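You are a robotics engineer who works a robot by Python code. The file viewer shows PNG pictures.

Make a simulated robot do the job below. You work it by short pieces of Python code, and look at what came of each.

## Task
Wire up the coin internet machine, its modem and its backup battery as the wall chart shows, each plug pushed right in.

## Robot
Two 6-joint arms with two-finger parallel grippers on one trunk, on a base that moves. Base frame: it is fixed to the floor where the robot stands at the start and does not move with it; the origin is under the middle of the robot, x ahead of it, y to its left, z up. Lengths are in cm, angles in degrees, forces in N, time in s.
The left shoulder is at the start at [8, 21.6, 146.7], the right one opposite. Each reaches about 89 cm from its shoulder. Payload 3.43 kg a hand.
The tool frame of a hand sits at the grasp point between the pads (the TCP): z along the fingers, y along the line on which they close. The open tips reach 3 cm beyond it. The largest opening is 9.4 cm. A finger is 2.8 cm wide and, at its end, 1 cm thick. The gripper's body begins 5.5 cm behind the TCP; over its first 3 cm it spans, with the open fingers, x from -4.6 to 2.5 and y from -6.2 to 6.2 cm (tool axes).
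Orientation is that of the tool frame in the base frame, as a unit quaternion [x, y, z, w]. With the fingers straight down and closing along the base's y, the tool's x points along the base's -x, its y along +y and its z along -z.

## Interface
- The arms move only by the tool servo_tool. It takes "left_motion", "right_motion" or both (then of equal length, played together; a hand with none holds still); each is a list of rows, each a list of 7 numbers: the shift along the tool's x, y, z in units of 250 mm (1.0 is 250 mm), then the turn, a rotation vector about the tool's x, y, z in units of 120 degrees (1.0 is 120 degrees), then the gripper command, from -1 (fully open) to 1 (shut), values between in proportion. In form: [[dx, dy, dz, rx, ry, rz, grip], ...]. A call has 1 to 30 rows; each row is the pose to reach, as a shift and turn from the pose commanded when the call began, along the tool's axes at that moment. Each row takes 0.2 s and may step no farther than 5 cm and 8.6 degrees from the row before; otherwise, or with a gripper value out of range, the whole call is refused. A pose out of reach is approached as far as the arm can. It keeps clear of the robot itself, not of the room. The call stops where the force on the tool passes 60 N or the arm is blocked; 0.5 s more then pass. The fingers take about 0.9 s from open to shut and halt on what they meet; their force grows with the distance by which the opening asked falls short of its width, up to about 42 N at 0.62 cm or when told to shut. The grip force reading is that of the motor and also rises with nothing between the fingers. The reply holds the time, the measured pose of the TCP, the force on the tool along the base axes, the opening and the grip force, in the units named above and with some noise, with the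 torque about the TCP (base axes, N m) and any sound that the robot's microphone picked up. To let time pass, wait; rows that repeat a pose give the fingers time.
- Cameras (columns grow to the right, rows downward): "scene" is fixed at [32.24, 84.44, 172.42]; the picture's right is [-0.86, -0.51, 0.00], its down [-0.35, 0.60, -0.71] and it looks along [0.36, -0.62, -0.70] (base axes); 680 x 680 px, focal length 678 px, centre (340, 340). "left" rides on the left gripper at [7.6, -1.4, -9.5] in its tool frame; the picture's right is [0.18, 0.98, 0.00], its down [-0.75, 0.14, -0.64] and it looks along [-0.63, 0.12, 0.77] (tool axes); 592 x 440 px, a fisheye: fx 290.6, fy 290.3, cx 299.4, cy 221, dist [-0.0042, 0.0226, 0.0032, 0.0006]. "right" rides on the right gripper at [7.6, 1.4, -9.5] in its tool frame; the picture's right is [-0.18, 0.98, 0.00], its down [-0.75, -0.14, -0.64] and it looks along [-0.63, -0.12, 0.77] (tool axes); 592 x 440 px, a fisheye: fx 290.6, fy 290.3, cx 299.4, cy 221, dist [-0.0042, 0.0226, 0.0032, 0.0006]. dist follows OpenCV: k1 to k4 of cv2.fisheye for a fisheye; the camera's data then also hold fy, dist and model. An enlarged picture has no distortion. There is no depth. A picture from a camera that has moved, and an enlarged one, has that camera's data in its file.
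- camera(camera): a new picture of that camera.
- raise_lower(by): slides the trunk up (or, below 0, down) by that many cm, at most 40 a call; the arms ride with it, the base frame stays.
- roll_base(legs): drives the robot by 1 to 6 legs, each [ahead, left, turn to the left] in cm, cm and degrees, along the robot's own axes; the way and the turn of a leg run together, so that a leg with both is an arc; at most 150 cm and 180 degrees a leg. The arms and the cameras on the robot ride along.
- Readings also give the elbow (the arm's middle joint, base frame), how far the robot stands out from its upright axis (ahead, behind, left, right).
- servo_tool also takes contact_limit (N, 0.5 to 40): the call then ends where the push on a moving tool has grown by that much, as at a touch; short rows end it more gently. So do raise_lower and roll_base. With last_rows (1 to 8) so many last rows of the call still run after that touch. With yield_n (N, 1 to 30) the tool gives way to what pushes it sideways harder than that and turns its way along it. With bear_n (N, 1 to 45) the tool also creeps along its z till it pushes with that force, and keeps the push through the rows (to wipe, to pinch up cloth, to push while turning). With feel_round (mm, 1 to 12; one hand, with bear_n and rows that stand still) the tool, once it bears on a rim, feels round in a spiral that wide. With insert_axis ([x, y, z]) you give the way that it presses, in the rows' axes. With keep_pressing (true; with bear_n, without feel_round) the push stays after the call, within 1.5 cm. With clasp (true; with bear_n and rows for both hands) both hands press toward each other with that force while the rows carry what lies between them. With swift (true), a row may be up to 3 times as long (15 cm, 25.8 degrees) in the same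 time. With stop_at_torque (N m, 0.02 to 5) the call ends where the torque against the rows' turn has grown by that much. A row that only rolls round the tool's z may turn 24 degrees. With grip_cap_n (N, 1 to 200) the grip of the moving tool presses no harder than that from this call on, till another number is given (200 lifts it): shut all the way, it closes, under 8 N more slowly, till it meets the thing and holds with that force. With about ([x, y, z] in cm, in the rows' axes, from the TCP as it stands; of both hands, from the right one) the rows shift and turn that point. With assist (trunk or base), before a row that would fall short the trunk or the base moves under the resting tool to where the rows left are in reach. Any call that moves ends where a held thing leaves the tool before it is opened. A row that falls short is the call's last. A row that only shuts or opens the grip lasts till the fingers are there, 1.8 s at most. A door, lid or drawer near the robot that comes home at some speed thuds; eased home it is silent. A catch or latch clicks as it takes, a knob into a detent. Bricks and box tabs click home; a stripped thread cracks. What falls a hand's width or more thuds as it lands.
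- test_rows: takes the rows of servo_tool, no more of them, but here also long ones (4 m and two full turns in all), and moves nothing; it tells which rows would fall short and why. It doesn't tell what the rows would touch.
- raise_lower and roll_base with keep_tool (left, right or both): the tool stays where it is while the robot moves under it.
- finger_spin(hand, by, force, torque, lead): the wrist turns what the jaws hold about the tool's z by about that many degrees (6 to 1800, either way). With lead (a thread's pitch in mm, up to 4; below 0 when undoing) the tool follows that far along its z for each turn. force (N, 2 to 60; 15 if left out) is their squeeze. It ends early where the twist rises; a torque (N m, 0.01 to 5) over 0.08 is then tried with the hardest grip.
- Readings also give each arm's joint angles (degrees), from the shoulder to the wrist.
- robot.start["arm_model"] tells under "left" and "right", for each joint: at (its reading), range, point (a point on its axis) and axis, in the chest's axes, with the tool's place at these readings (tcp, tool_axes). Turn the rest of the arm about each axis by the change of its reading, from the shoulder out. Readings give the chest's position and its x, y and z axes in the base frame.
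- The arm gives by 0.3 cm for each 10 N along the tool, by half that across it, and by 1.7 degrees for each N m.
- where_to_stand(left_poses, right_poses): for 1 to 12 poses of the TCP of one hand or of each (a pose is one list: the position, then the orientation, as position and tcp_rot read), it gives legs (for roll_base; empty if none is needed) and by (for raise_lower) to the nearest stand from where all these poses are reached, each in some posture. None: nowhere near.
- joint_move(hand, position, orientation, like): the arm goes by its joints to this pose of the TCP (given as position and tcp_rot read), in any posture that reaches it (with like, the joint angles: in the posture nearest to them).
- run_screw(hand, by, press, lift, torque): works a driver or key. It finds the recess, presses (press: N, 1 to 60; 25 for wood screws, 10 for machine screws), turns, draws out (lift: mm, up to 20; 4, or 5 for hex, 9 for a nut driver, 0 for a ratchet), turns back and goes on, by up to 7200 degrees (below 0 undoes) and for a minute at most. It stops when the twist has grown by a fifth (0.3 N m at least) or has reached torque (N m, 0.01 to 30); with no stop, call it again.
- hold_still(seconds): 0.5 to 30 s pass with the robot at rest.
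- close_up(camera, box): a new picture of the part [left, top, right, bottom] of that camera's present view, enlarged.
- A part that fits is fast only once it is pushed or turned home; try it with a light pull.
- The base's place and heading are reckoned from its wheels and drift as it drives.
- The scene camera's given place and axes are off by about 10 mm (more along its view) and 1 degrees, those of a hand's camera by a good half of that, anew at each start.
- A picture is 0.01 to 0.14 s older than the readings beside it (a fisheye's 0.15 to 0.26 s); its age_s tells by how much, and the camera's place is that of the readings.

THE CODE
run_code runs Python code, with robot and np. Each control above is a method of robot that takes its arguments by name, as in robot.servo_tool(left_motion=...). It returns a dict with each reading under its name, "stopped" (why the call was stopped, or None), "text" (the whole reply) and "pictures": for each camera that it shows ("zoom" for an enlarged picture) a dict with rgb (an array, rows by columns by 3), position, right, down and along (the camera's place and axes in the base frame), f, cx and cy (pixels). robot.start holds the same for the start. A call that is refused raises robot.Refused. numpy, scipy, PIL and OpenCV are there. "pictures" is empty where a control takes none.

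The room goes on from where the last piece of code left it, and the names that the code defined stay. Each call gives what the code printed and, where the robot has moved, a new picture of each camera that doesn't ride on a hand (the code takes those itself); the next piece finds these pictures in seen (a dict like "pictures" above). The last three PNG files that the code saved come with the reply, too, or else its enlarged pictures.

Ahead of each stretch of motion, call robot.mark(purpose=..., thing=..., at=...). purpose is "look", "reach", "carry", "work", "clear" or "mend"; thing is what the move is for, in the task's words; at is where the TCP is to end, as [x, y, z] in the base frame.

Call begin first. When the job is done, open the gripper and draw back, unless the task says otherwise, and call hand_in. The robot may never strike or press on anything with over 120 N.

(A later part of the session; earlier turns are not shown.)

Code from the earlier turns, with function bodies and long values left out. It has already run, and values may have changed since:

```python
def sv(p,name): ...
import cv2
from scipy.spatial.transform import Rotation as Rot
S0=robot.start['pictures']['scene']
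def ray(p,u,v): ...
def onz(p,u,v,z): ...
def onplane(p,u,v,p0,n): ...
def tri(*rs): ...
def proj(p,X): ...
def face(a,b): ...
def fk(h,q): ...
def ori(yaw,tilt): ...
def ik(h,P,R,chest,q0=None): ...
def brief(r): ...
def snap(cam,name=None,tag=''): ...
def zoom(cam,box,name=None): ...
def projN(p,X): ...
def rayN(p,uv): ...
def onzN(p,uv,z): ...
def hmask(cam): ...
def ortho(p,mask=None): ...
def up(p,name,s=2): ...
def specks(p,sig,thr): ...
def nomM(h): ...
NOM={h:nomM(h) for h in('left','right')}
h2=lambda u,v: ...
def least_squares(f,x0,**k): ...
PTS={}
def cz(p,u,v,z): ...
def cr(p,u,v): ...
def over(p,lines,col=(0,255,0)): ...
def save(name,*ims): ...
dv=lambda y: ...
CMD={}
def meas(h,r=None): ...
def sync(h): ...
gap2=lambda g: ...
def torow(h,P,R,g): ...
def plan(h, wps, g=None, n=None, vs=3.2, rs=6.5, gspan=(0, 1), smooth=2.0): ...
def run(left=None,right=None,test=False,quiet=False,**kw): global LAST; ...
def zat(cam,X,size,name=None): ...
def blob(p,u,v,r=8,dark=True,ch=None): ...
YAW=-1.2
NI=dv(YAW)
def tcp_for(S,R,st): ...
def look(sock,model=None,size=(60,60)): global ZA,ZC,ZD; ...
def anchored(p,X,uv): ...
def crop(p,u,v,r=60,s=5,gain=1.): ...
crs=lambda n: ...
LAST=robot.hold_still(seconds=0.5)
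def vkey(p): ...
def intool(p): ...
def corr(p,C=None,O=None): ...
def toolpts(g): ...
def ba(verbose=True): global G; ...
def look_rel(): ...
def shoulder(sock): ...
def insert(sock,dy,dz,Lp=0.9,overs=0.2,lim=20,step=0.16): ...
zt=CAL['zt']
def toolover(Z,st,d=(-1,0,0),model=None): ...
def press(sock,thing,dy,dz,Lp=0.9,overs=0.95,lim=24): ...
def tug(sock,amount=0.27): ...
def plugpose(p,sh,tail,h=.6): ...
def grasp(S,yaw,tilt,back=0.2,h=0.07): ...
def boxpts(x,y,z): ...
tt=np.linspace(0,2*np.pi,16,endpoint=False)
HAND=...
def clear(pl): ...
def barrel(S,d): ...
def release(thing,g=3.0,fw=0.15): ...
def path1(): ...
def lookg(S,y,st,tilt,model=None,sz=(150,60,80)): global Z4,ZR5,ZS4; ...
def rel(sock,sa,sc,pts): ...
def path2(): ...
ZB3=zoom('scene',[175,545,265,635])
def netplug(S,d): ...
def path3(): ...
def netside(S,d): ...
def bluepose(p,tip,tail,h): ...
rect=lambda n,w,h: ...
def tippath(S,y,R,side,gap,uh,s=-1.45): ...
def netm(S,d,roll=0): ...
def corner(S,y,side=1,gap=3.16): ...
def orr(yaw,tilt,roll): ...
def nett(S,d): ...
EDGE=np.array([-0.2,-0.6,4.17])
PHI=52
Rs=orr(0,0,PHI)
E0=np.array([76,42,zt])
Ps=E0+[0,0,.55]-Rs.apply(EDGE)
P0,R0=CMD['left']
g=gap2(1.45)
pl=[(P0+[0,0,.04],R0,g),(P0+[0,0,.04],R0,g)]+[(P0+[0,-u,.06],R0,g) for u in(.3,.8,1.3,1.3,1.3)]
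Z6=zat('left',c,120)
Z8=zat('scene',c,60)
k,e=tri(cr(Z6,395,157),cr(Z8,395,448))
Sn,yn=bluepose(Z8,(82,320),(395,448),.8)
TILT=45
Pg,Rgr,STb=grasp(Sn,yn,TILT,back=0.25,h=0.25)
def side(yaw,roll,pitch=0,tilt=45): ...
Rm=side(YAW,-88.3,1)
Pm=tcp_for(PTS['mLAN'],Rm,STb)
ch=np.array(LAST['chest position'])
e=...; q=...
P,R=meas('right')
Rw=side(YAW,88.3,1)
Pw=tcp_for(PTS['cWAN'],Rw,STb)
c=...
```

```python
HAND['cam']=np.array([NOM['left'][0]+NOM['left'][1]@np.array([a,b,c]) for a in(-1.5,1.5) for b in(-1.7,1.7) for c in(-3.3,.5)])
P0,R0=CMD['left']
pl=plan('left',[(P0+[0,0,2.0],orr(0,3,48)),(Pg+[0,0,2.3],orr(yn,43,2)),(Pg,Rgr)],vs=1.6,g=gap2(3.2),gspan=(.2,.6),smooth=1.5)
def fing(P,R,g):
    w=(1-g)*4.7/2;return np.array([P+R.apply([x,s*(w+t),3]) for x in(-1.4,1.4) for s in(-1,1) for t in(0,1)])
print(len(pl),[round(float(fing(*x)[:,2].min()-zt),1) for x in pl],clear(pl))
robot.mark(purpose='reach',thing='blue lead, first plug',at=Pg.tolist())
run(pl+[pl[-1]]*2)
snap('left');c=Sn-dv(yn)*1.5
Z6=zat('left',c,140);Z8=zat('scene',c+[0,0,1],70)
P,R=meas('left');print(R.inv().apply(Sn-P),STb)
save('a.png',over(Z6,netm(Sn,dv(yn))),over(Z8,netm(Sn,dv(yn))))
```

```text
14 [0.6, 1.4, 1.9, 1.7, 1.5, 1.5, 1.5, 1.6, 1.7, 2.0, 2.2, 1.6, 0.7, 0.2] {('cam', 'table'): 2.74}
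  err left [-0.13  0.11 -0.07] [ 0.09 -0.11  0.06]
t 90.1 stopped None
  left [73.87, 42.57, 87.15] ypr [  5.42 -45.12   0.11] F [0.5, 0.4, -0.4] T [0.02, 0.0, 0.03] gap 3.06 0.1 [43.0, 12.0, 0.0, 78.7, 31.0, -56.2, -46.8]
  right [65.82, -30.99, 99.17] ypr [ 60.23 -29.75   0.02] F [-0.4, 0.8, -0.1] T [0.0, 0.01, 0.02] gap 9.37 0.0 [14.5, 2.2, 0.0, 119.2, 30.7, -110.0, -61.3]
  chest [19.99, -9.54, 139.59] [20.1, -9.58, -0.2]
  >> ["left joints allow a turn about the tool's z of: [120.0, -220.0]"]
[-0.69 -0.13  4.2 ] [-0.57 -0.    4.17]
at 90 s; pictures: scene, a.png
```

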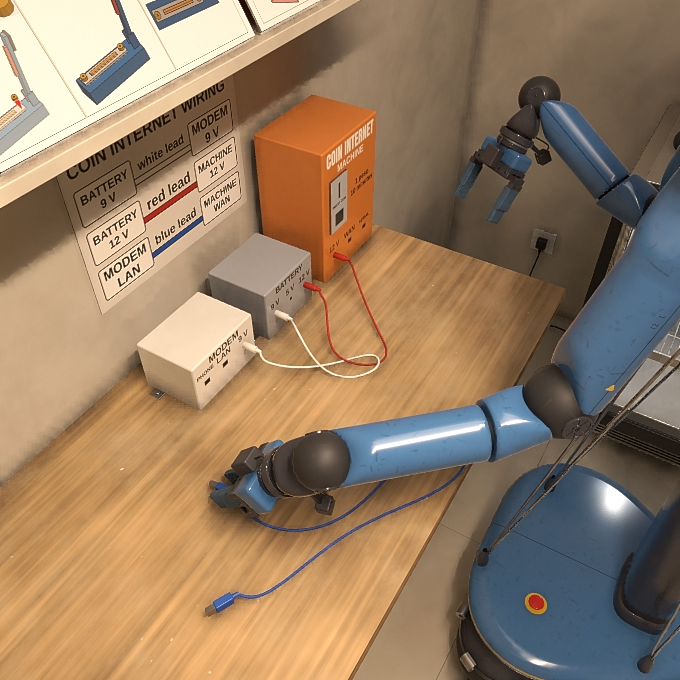

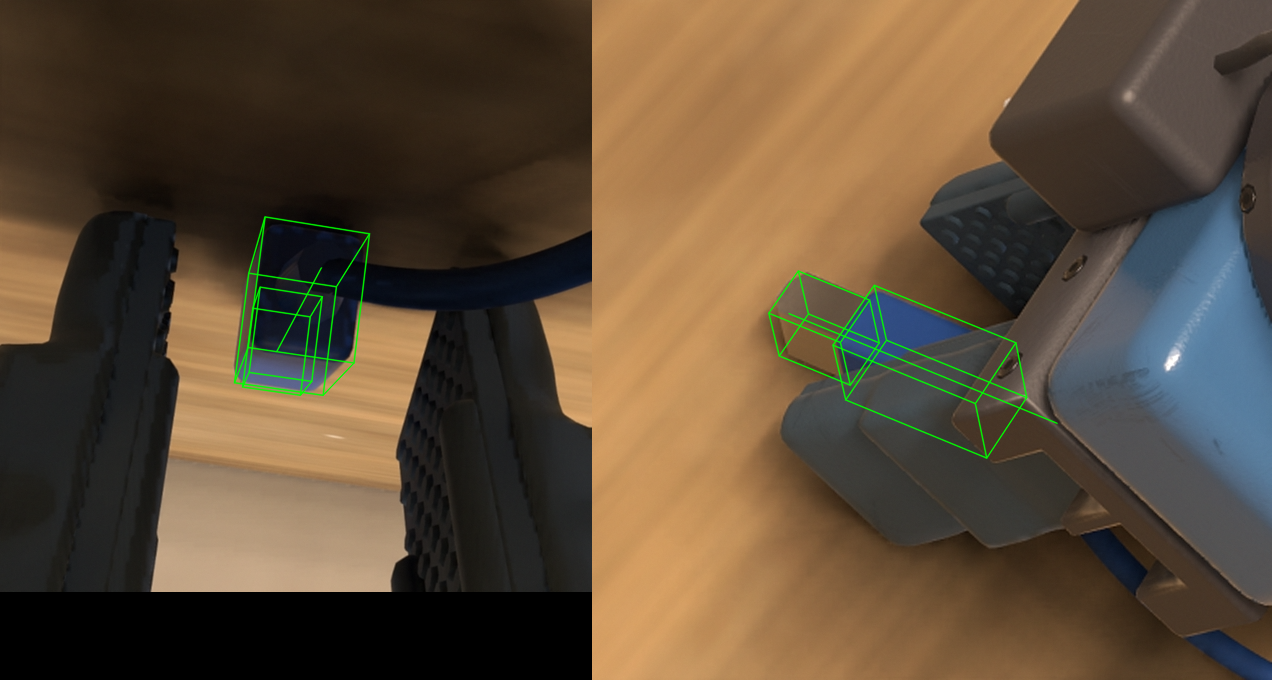

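```python
run([(*CMD['left'],1.0)])
P,R=meas('left');ST=R.inv().apply(Sn-P);ST[1]=0;DT=R.inv().apply(dv(yn));DT[1]=0;print(ST,DT)
def nett(S,d):
    # plug model in tool axes: narrow width along tool y
    d=np.array(d,float)/np.linalg.norm(d);up_=np.cross(d,[0,1,0]);M=np.array([d,[0,1,0],up_])
    return [S+l@M for l in netm(np.zeros(3),(1,0,0))]
snap('left');Z6=zat('left',Sn-dv(yn)*1.5,120);save('c.png',np.clip(toolover(Z6,ST,DT,nett)*1.6,0,255))
netflat=lambda S,d: netm(S,d,90)
if 1.0<LAST['left_finger_gap']<1.25:
    P0,R0=CMD['left'];Pup=tcp_for(PTS['mLAN']-NI*4.5+[0,0,11.5],Rm,ST)
    pl=plan('left',[(P0+[0.3,-0.5,4],side(yn-1,-5)),(Pup,Rm)],vs=3,rs=6)
    print(len(pl),clear(pl))
    robot.mark(purpose='carry',thing='blue lead plug to modem LAN',at=tcp_for(PTS['mLAN']-NI*2.1,Rm,ST).tolist())
    run(pl)
    if LAST['stopped'] is None:
        zb=LAST['left_position'][2];LAST=robot.raise_lower(by=-10);brief(LAST)
        CMD['left']=(CMD['left'][0]+[0,0,-10],CMD['left'][1]);sync('right');print(meas('left')[0]-CMD['left'][0])
    Lc=snap('left');Rc=snap('right');save('a.png',Lc['rgb'],Rc['rgb'])
    save('b.png',zat('scene',PTS['mLAN']+[-6,6,0],160)['rgb'],zat('right',PTS['mLAN']+[-7,4,0],110)['rgb'])
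```

```text
err left [-0.12  0.12 -0.11] [ 0.09 -0.11  0.06]
t 90.9 stopped None
  left [73.88, 42.58, 87.11] ypr [  5.42 -45.12   0.11] F [0.4, -0.3, 0.1] T [0.0, 0.02, -0.01] gap 1.11 41.9 [43.0, 12.0, 0.0, 78.6, 31.0, -56.2, -46.8]
  right [65.82, -31.0, 99.17] ypr [ 60.23 -29.75   0.02] F [-0.5, -0.5, -0.1] T [0.0, 0.0, -0.01] gap 9.37 0.0 [14.5, 2.2, 0.0, 119.2, 30.7, -110.0, -61.3]
  chest [19.99, -9.55, 139.59] [20.1, -9.58, -0.2]
  >> ["left joints allow a turn about the tool's z of: [120.0, -220.0]"]
[-0.71  0.    4.16] [-0.71  0.    0.71]
18 {}
  err left [-0.09 -0.1  -0.07] [ 0.2  -0.1  -0.17]
t 94.9 stopped None
  left [81.11, 26.75, 100.43] ypr [ 43.61  -0.71 -88.01] F [0.0, -0.4, -0.9] T [0.02, 0.01, -0.01] gap 1.08 42.4 [37.4, 23.3, 0.0, 61.4, 88.5, -83.3, -5.8]
  right [65.81, -31.0, 99.17] ypr [ 60.23 -29.75   0.02] F [0.0, -0.2, -0.4] T [0.0, -0.02, 0.02] gap 9.37 0.1 [14.5, 2.2, 0.0, 119.2, 30.7, -110.0, -61.3]
  chest [19.98, -9.55, 139.59] [20.1, -9.58, -0.2]
  >> ["left joints allow a turn about the tool's z of: [160.0, -170.0]"]
t 96.7 stopped None
  left [81.15, 26.72, 90.37] ypr [ 43.68  -0.63 -87.98] F [0.0, 0.2, -0.1] T [-0.01, -0.01, 0.0] gap 1.08 42.0 [37.4, 23.2, 0.0, 61.4, 88.5, -83.2, -5.8]
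  right [66.0, -31.16, 89.2] ypr [ 60.22 -29.91   0.07] F [-0.4, -0.1, -0.4] T [-0.01, 0.04, 0.0] gap 9.37 0.1 [14.5, 2.3, 0.0, 119.1, 30.7, -110.1, -61.3]
  chest [19.83, -9.55, 129.72] [20.1, -9.58, -0.2]
[-0.05 -0.13 -0.13]
at 97 s; pictures: scene, c.png, a.png, b.png
```

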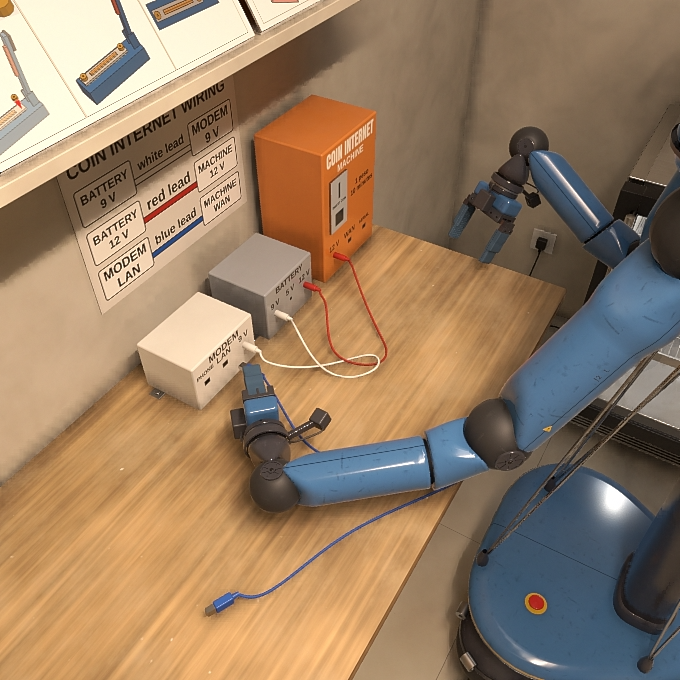

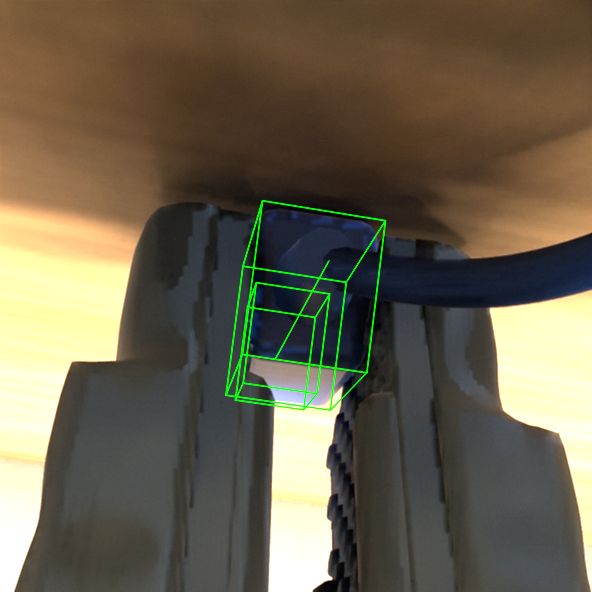

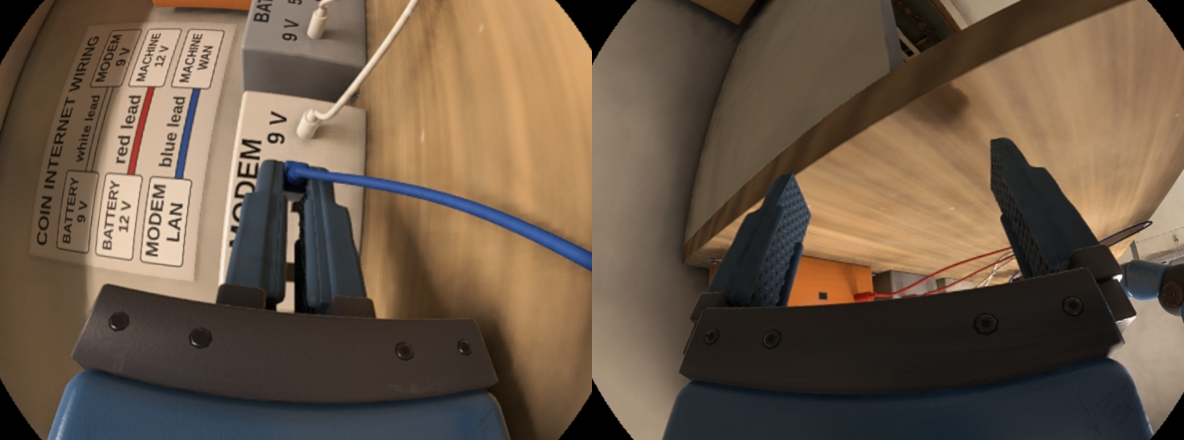

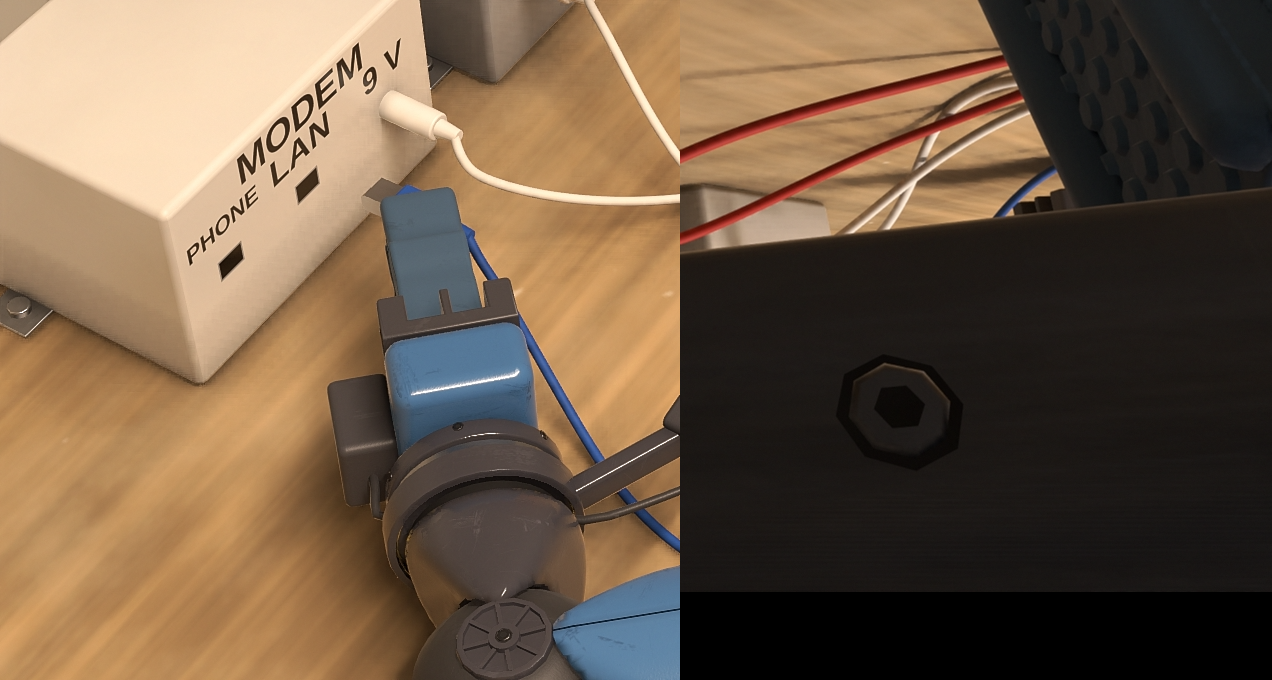

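```python
Ppre=tcp_for(PTS['mLAN']-NI*2.1,Rm,ST)+[0.05,0.1,0.17]
pl=plan('left',[(Ppre,Rm)],n=6)
run(pl+[pl[-1]]*2,contact_limit=5);print(shoulder('mLAN'))
def look2(sock,others):
    global ZA,ZD,ZE,Lc
    Lc=snap('left');P,R=meas('left');S=P+R.apply(ST)
    ZA=zat('scene',PTS[sock]-NI*1.2,45);ZD=zat('left',S-NI*1.0,110);ZE=zat('left',PTS[sock],300)
    ls=[P+R.apply(l) for l in nett(ST,DT)]+sum([rect(n,1.25,.9) for n in [sock]+others if n in('mLAN','mPH','cWAN','cAE')],[])+sum([barrel(PTS[n],NI) for n in others if n in('m9','c12','b9','b12')],[])
    save('a.png',ZA['rgb'],ZD['rgb'],ZE['rgb']);save('b.png',over(ZA,ls),over(ZD,ls),over(ZE,ls))
look2('mLAN',['mPH','m9','b9'])
```

```text
err left [-0.05 -0.07  0.  ] [0.32 0.03 0.06]
t 98.6 stopped None
  left [83.6, 26.83, 89.17] ypr [ 43.83  -0.7  -87.83] F [-0.5, 0.4, 0.0] T [0.0, -0.01, 0.0] gap 1.08 42.5 [35.9, 28.4, 0.0, 50.8, 89.4, -81.6, -11.3]
  right [66.01, -31.15, 89.16] ypr [ 60.25 -29.6   -0.02] F [0.8, -0.8, 0.6] T [-0.01, 0.02, -0.02] gap 9.37 0.0 [14.5, 2.3, 0.0, 119.1, 30.7, -110.0, -61.3]
  chest [19.85, -9.54, 129.72] [20.1, -9.58, -0.2]
  >> ["left joints allow a turn about the tool's z of: [160.0, -180.0]"]
[-2.1   0.04  0.16]
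at 99 s; pictures: scene, a.png, b.png
```

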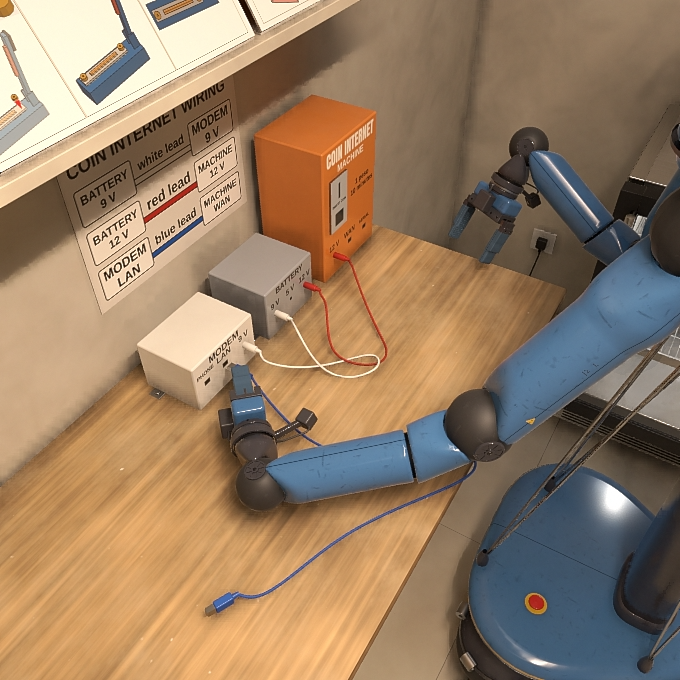

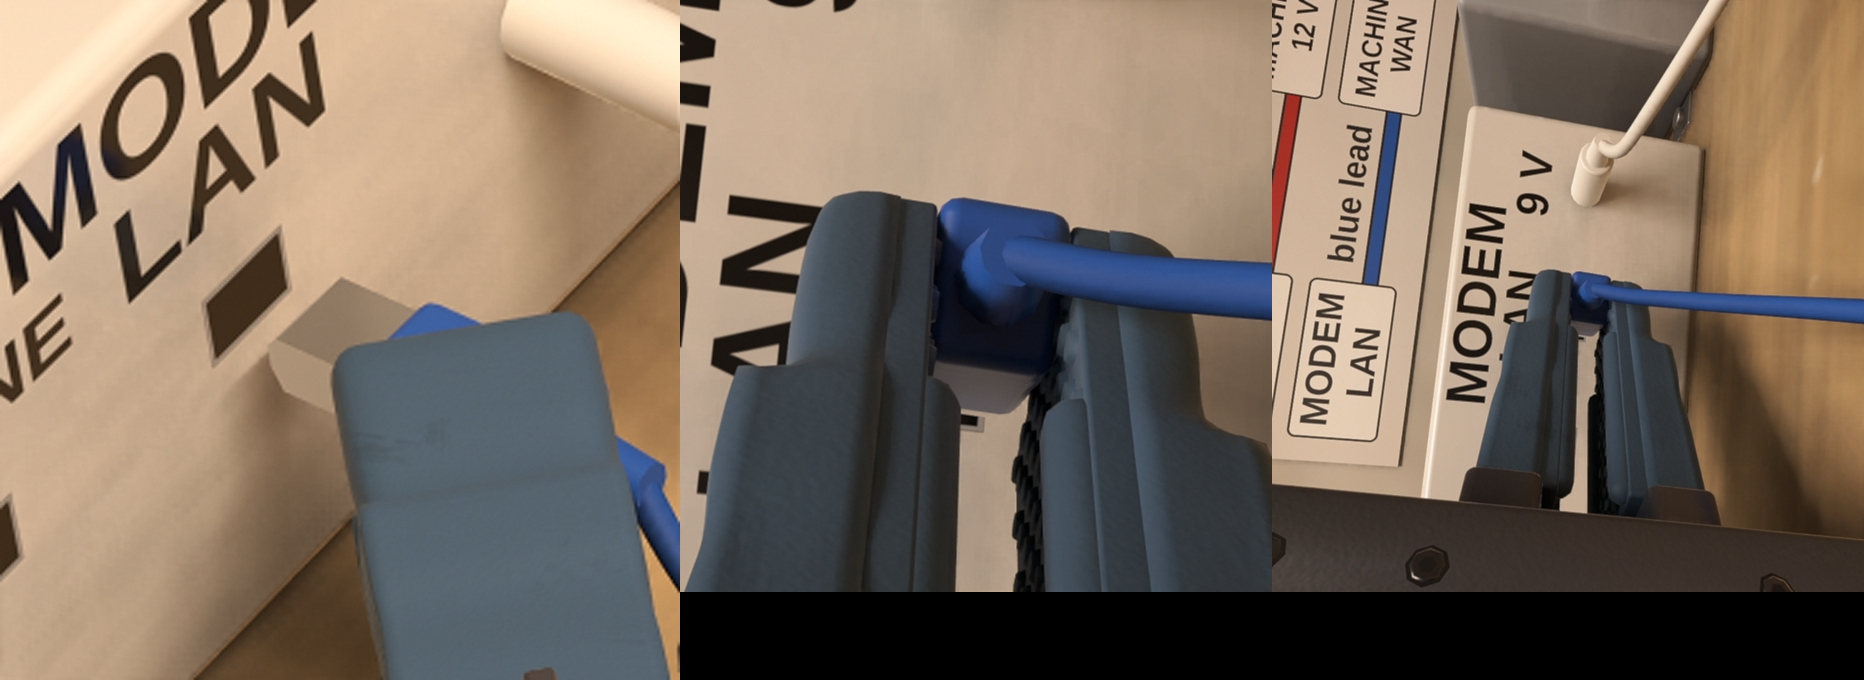

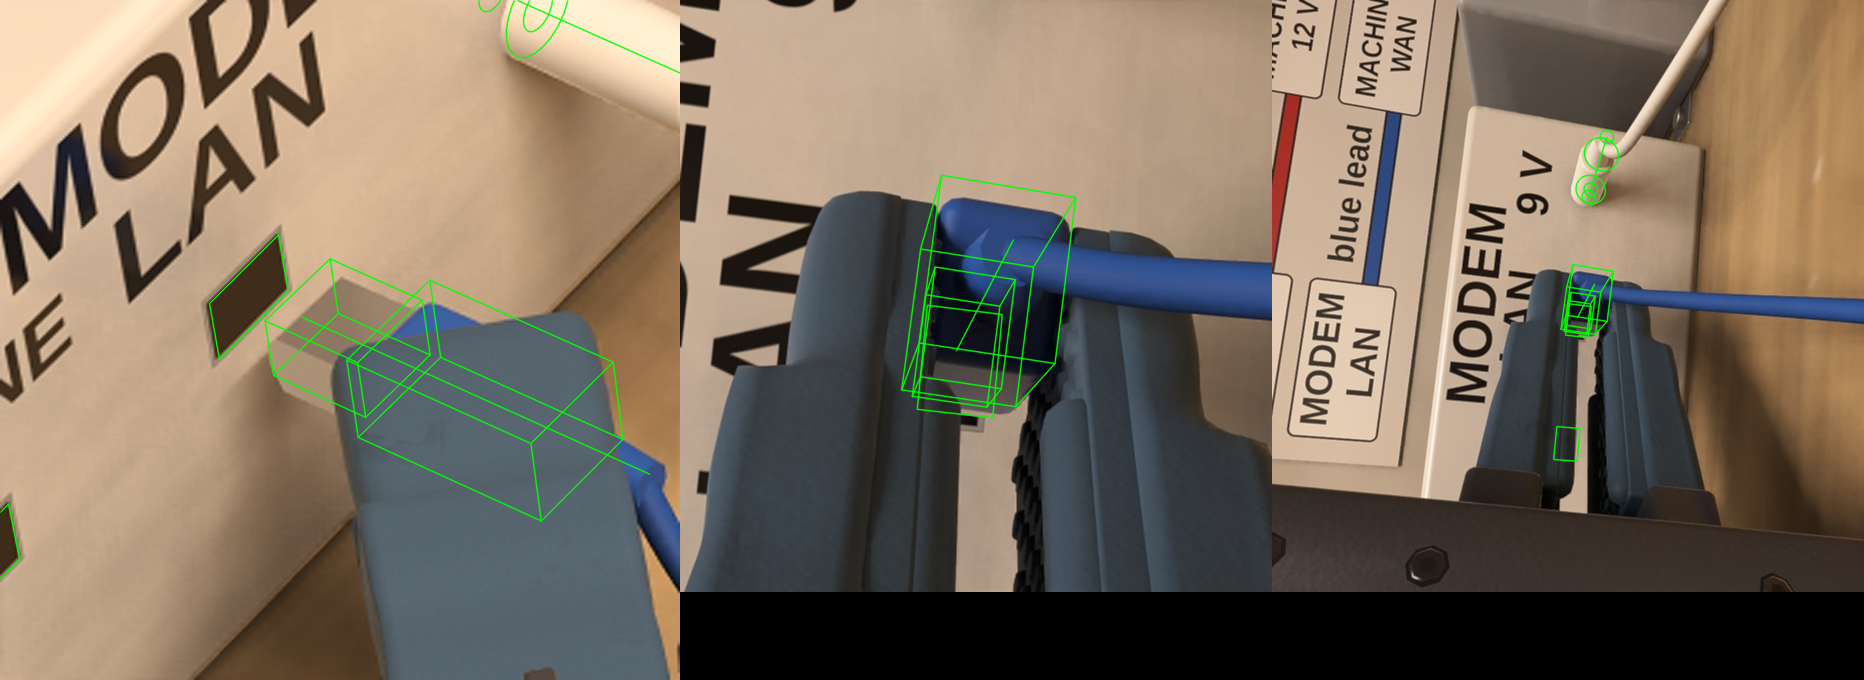

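```python
s,heard=press('mLAN','blue lead plug into modem LAN',-0.07,0.02,Lp=1.3,overs=1.05)
if heard and s[0]>-0.25 and LAST['stopped'] is None: tug('mLAN',0.28)
look2('mLAN',['mPH','m9','b9'])
```

```text
err left [-1.06  0.16 -0.03] [ 0.05 -0.15 -0.89]
t 102.3 stopped None
  left [85.73, 26.92, 89.16] ypr [ 42.89  -0.64 -88.16] F [-20.6, 1.3, 1.1] T [-0.05, -0.04, -0.43] gap 1.08 42.0 [34.3, 35.2, 0.0, 38.4, 90.5, -81.1, -16.8]
  right [65.58, -31.05, 89.28] ypr [ 60.25 -29.85  -0.04] F [0.1, 0.6, 0.2] T [0.02, -0.01, 0.01] gap 9.37 0.1 [14.5, 2.2, 0.0, 119.1, 30.7, -110.0, -61.3]
  chest [19.57, -9.65, 129.7] [20.08, -9.57, -0.2]
  >> ["left joints allow a turn about the tool's z of: [150.0, -190.0]", 'heard: snap']
shoulder [-0.01  0.12  0.17]
  err left [ 0.19  0.01 -0.07] [ 0.24 -0.18  0.41]
t 103.3 stopped None
  left [85.64, 26.8, 89.12] ypr [ 44.19  -0.79 -88.05] F [7.0, 1.7, 1.0] T [-0.01, -0.07, 0.2] gap 1.08 42.2 [34.5, 32.1, 0.0, 44.5, 90.4, -79.8, -14.1]
  right [65.93, -31.08, 89.06] ypr [ 60.11 -29.67   0.12] F [0.0, -0.7, -0.6] T [-0.04, 0.03, -0.01] gap 9.37 0.1 [14.5, 2.2, 0.0, 119.1, 30.7, -110.0, -61.3]
  chest [20.03, -9.6, 129.49] [20.14, -9.57, -0.2]
  >> ["left joints allow a turn about the tool's z of: [150.0, -180.0]"]
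after pull [-0.04  0.07  0.12]
at 103 s; pictures: scene, a.png, b.png
```

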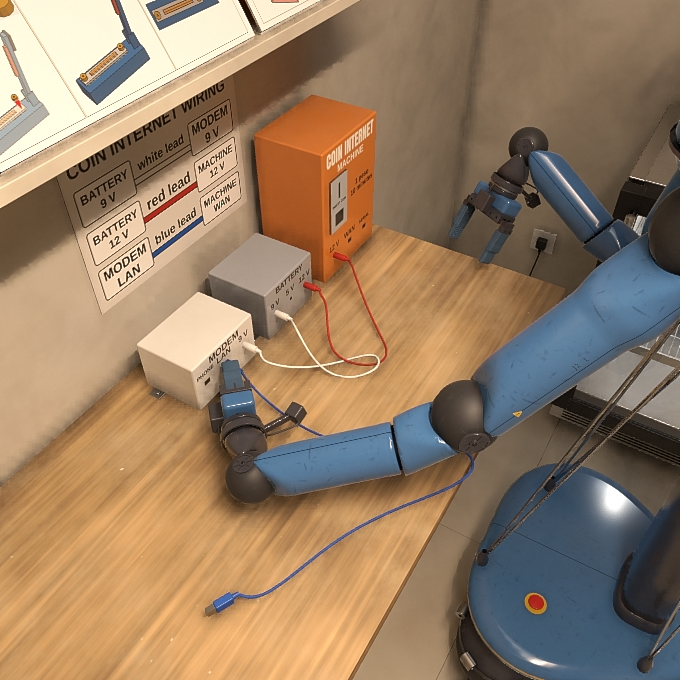

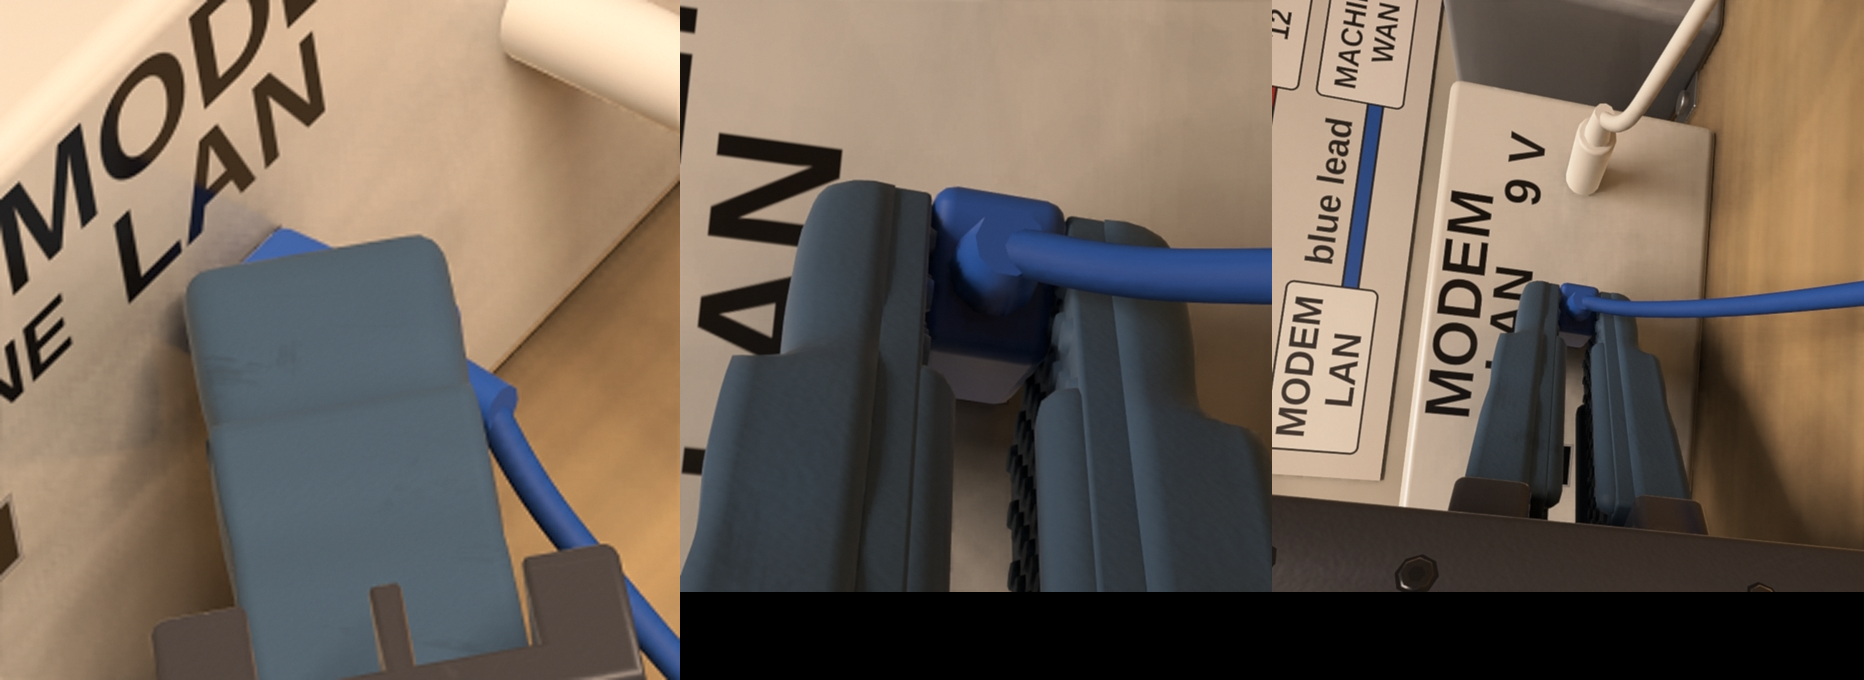

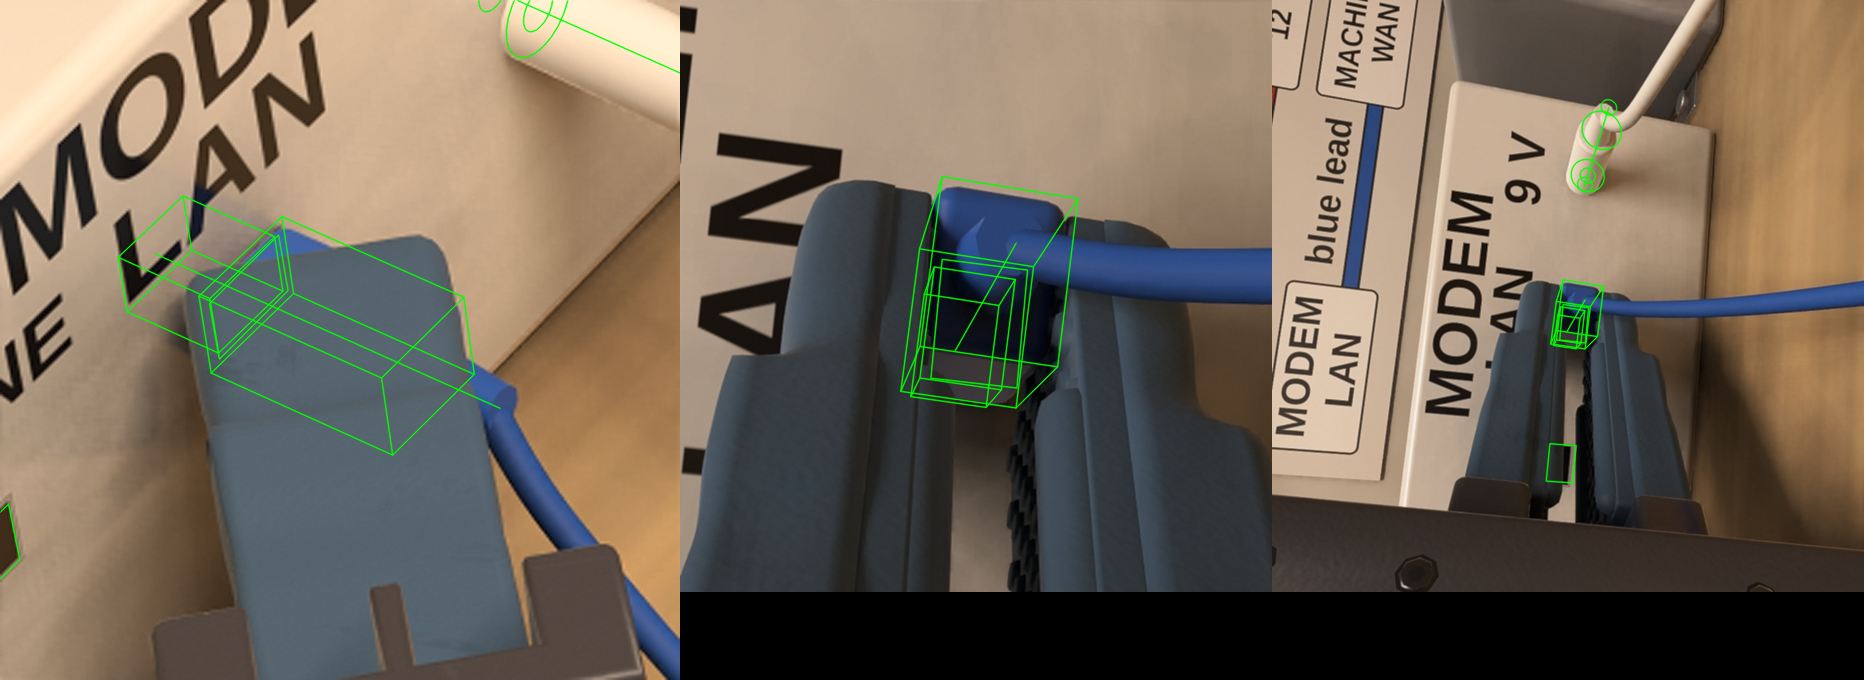

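```python
ZB4=zoom('scene',[175,545,265,635])
a=ZB3['rgb'][340:560,210:500].astype(np.float32)[...,2];b=ZB4['rgb'][340:560,210:500].astype(np.float32)[...,2];sh_=cv2.phaseCorrelate(a,b);print('plug 2 shift',sh_,np.abs(a-b).mean())
Sb2,yb2=bluepose(ZB3,(237,517),(484,365),.8);print(Sb2,yb2)
Pg,Rgr,STb=grasp(Sb2,yb2,45,back=0.28,h=0.27)
def path4():
    P0,R0=CMD['left']
    return plan('left',[(P0+[-1.2,2.8,0.15],R0),(P0+[-3,6,3],side(YAW+1,-86,1)),(Pg+[0.5,-1,4.5],side(yb2-2,-3)),(Pg+[0,0,2.2],Rgr),(Pg,Rgr)],vs=2.2,rs=6,smooth=1.2,g=gap2(3.2),gspan=(.3,.6))
pl=path4();print(len(pl),clear(pl),clear(pl[4:]));run(pl,test=True)
assert np.hypot(*sh_[0])<4
release('blue lead plug in modem LAN',g=2.6,fw=0.22)
robot.mark(purpose='reach',thing='blue lead, second plug',at=Pg.tolist())
pl=path4();run(pl+[pl[-1]]*2)
snap('left');c=Sb2-dv(yb2)*1.5
Z6=zat('left',c,140);Z8=zat('scene',c+[0,0,1],70)
P,R=meas('left');print(R.inv().apply(Sb2-P),STb)
save('a.png',over(Z6,netm(Sb2,dv(yb2))),over(Z8,netm(Sb2,dv(yb2))),zat('scene',PTS['mLAN']-NI*1.5,60)['rgb'])
```

```text
plug 2 shift ((-0.2775493260450901, 0.545434307798331), 0.9636023718374747) 2.230329
4.820801713999195
[66.2  57.9  84.68] 64.23174572173181
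25 {('bar', 'table'): 0.7, ('ring', 'table'): 1.68, ('cam', 'table'): 2.76} {('cam', 'table'): 2.76}
every row is in reach
  >> ["left joints allow a turn about the tool's z of: [150.0, -180.0]"]
gap 2.58 [-0.3, -0.7, -0.6]
  err left [-0.12 -0.02 -0.02] [ 0.15 -0.06 -0.43]
t 109.7 stopped None
  left [64.62, 54.84, 87.22] ypr [ 63.8  -45.16   0.01] F [-0.3, -0.8, 0.3] T [0.01, 0.01, -0.01] gap 3.17 0.0 [44.8, 12.2, 0.0, 96.3, -14.9, -65.8, 20.1]
  right [65.88, -31.06, 89.11] ypr [ 60.22 -29.66   0.09] F [0.4, -0.2, -0.2] T [-0.01, -0.01, 0.0] gap 9.37 0.0 [14.5, 2.2, 0.0, 119.1, 30.7, -110.0, -61.3]
  chest [19.97, -9.62, 129.62] [20.1, -9.58, -0.2]
  >> ["left joints allow a turn about the tool's z of: [190.0, -150.0]"]
[-0.63 -0.07  4.24] [-0.57  0.    4.2 ]
at 110 s; pictures: scene, a.png
```

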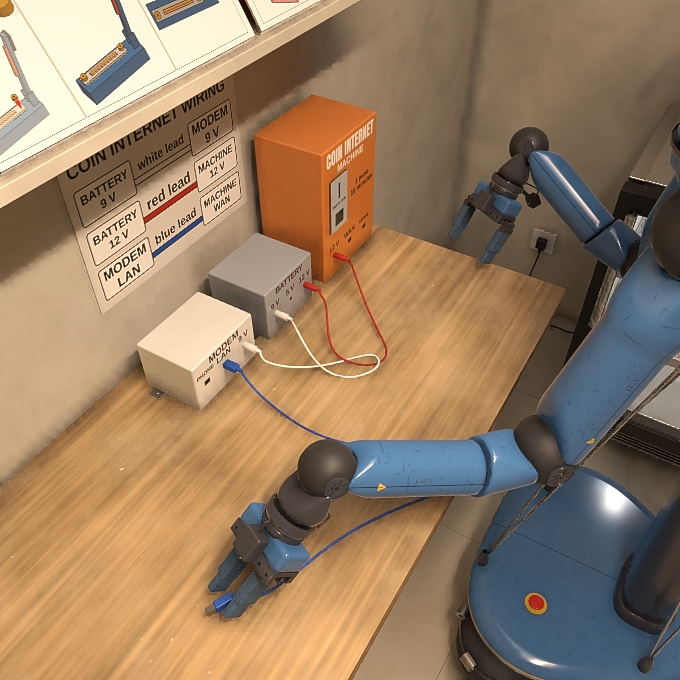

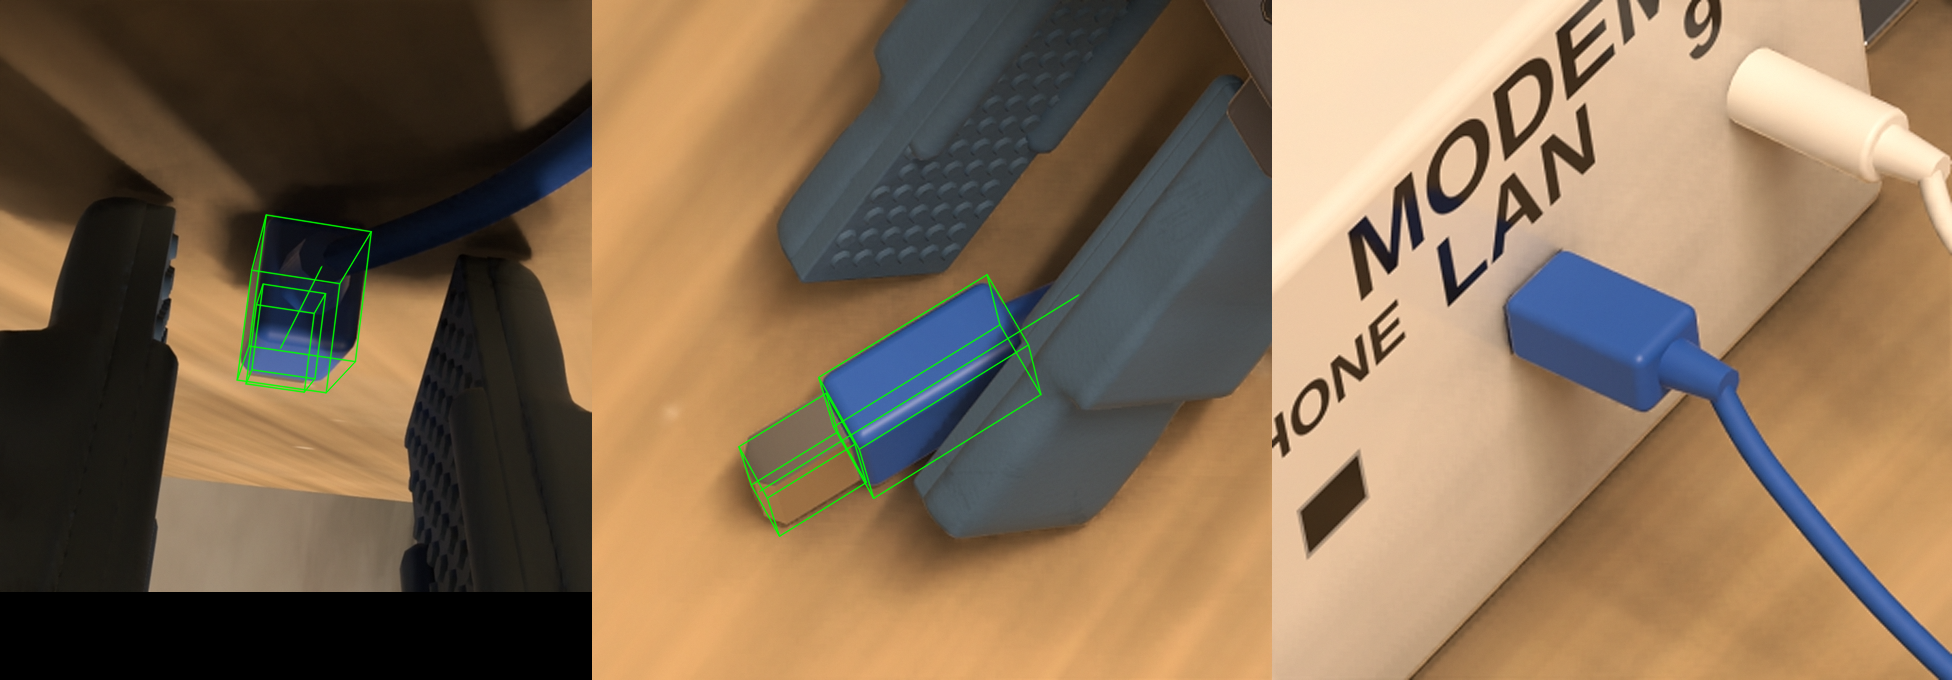

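```python
fb=cz(S0,551,412,0);print('fridge bottom',fb,cz(S0,680,470,0),'top',onplane(corr(S0),625,178,fb,[0,1,0]))
run([(*CMD['left'],1.0)])
P,R=meas('left');ST=R.inv().apply(Sb2-P);ST[1]=0;DT=R.inv().apply(dv(yb2));DT[1]=0;print(ST,DT)
snap('left');Z6=zat('left',Sb2-dv(yb2)*1.5,120);save('c.png',np.clip(toolover(Z6,ST,DT,nett)*1.6,0,255))
C0=np.array([20.1,-9.58,0]);ZZ=Rot.from_euler('z',30,degrees=True)
Pafter=tcp_for([80.5,-14,102],Rw,ST);Pbef=C0+ZZ.apply(Pafter-C0);Rbef=ZZ*Rw
P0,R0=CMD['left']
pl=plan('left',[(P0+[0.8,-1,4],side(yb2-2,2)),((72,38,99),side(46,40)),(Pbef,Rbef)],vs=2.8,rs=6)
print(len(pl),clear(pl));run(pl,test=True)
if 1.0<LAST['left_finger_gap']<1.25:
    robot.mark(purpose='carry',thing='blue lead plug to machine WAN',at=tcp_for(PTS['cWAN']-NI*2.1,Rw,ST).tolist())
    run(pl)
    Lc=snap('left');save('a.png',Lc['rgb'],zoom('scene',[220,220,560,560])['rgb'])
```

```text
fridge bottom [ 44.05 -74.84   0.  ] [  3.12 -71.87   0.  ] top [ 44.69 -74.84  86.56]
  err left [-0.08 -0.02 -0.04] [ 0.19 -0.07  0.2 ]
t 110.7 stopped None
  left [64.66, 54.84, 87.2] ypr [ 64.4  -45.2    0.03] F [0.9, -0.5, 0.5] T [0.02, -0.01, 0.0] gap 1.07 41.7 [44.6, 12.3, 0.0, 96.2, -15.4, -65.9, 20.8]
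  right [65.87, -31.06, 89.11] ypr [ 60.22 -29.66   0.09] F [-0.5, 0.3, -0.1] T [0.0, -0.02, -0.03] gap 9.37 0.1 [14.5, 2.2, 0.0, 119.1, 30.7, -110.0, -61.3]
  chest [19.96, -9.62, 129.62] [20.1, -9.58, -0.2]
  >> ["left joints allow a turn about the tool's z of: [190.0, -150.0]"]
[-0.63  0.    4.21] [-0.7   0.    0.71]
20 {}
every row is in reach
  err left [-0.05 -0.24 -0.27] [ 0.23 -0.22 -0.16]
t 115.1 stopped None
  left [72.79, 12.68, 101.86] ypr [-16.34  -0.64  88.37] F [0.1, 0.1, -1.0] T [0.0, -0.02, -0.01] gap 1.07 41.7 [-25.5, 13.8, 0.0, 95.8, -91.6, -99.5, -19.0]
  right [65.88, -31.07, 89.1] ypr [ 60.22 -29.66   0.09] F [-0.4, -0.9, -0.4] T [-0.05, 0.01, 0.0] gap 9.37 0.2 [14.5, 2.2, 0.0, 119.1, 30.7, -110.0, -61.3]
  chest [19.97, -9.64, 129.62] [20.1, -9.58, -0.2]
  >> ["left joints allow a turn about the tool's z of: [150.0, -190.0]"]
at 115 s; pictures: scene, c.png, a.png
```

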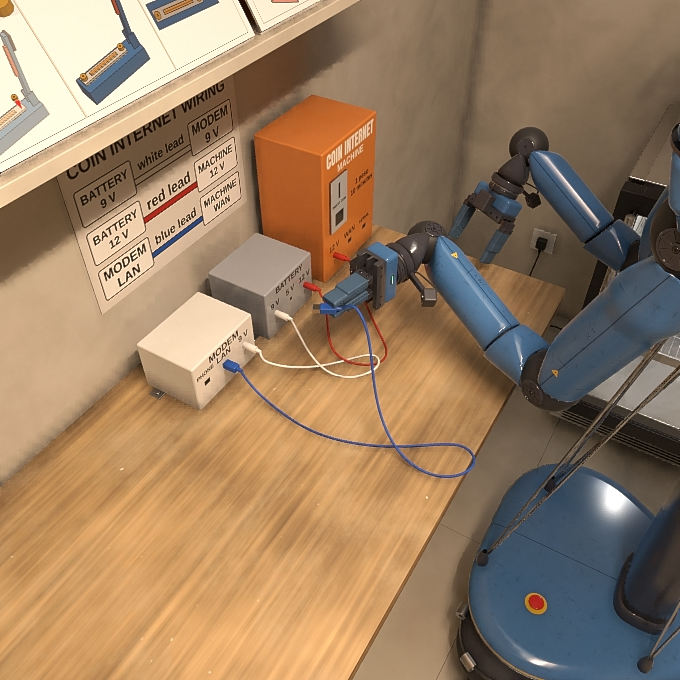

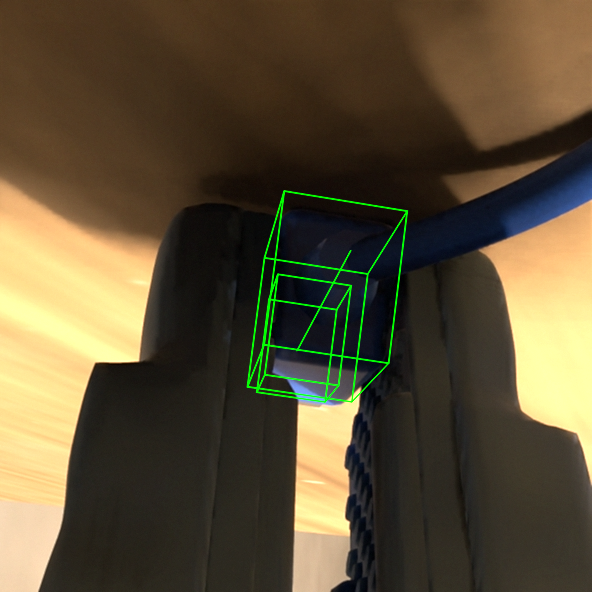

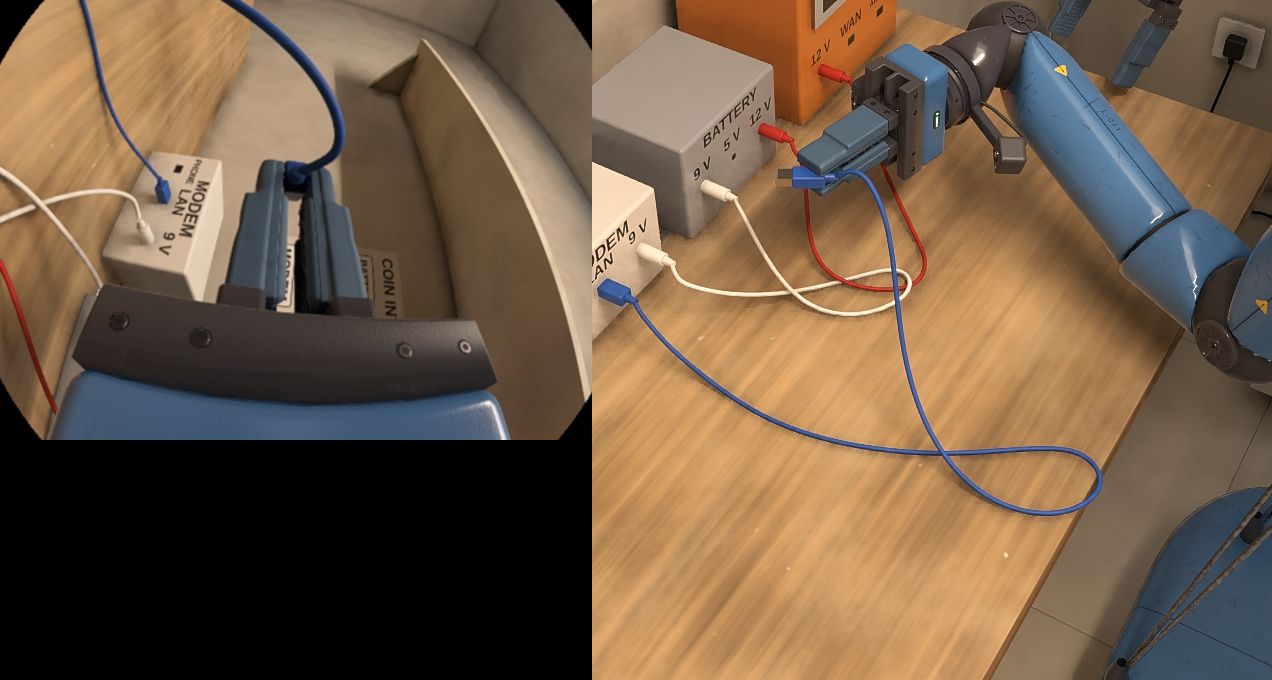

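```python
LAST=robot.roll_base(legs=[[0,0,-30]]);brief(LAST);print(LAST['text'][-420:])
sync('left');sync('right');print('wanted',Pafter)
Lc=snap('left');Rc=snap('right')
ls=rect('cWAN',1.25,.9)+rect('cAE',1.25,.9)+rect('mPH',1.25,.9)+sum([barrel(PTS[n],NI) for n in('c12','b12','b9','m9')],[])
P,R=meas('left');pm=[P+R.apply(l) for l in nett(ST,DT)]
save('a.png',Lc['rgb'],Rc['rgb'])
save('b.png',over(zat('left',PTS['c12'],260),ls),over(zat('scene',P+R.apply(ST),70),pm))
```

```text
t 117.2 stopped None
  left [76.87, -16.84, 101.87] ypr [-46.48  -0.74  88.29] F [-0.7, 0.4, -0.7] T [-0.02, -0.02, 0.0] gap 1.07 41.9 [-25.4, 13.8, 0.0, 95.9, -91.5, -99.4, -19.0]
  right [48.8, -51.24, 89.08] ypr [ 29.97 -29.62  -0.01] F [-0.1, -0.2, 1.1] T [-0.01, 0.0, 0.02] gap 9.37 0.0 [14.5, 2.2, 0.0, 119.1, 30.7, -110.0, -61.3]
  chest [19.92, -9.55, 129.64] [19.69, -9.64, -30.5]
 [-0.01, 0.0, 0.02]
right_finger_gap: 9.37
right_grasp_force: 0.0
right_joint angles: [14.5, 2.2, 0.0, 119.1, 30.7, -110.0, -61.3]
right_elbow: [19.73, -35.95, 93.55]
trunk travel left (down, up): [-62.8, 21.2]
robot x, y, heading: [19.69, -9.64, -30.5]
stands out: [55.7, 35.7, 37.0, 35.4]
chest position: [19.92, -9.55, 129.64]
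chest axes: [[0.8622, -0.5066, -0.0003], [0.5066, 0.8622, -0.0004], [0.0005, 0.0002, 1.0]]
wanted [ 77.03 -16.46 102.13]
at 117 s; pictures: scene, a.png, b.png
```

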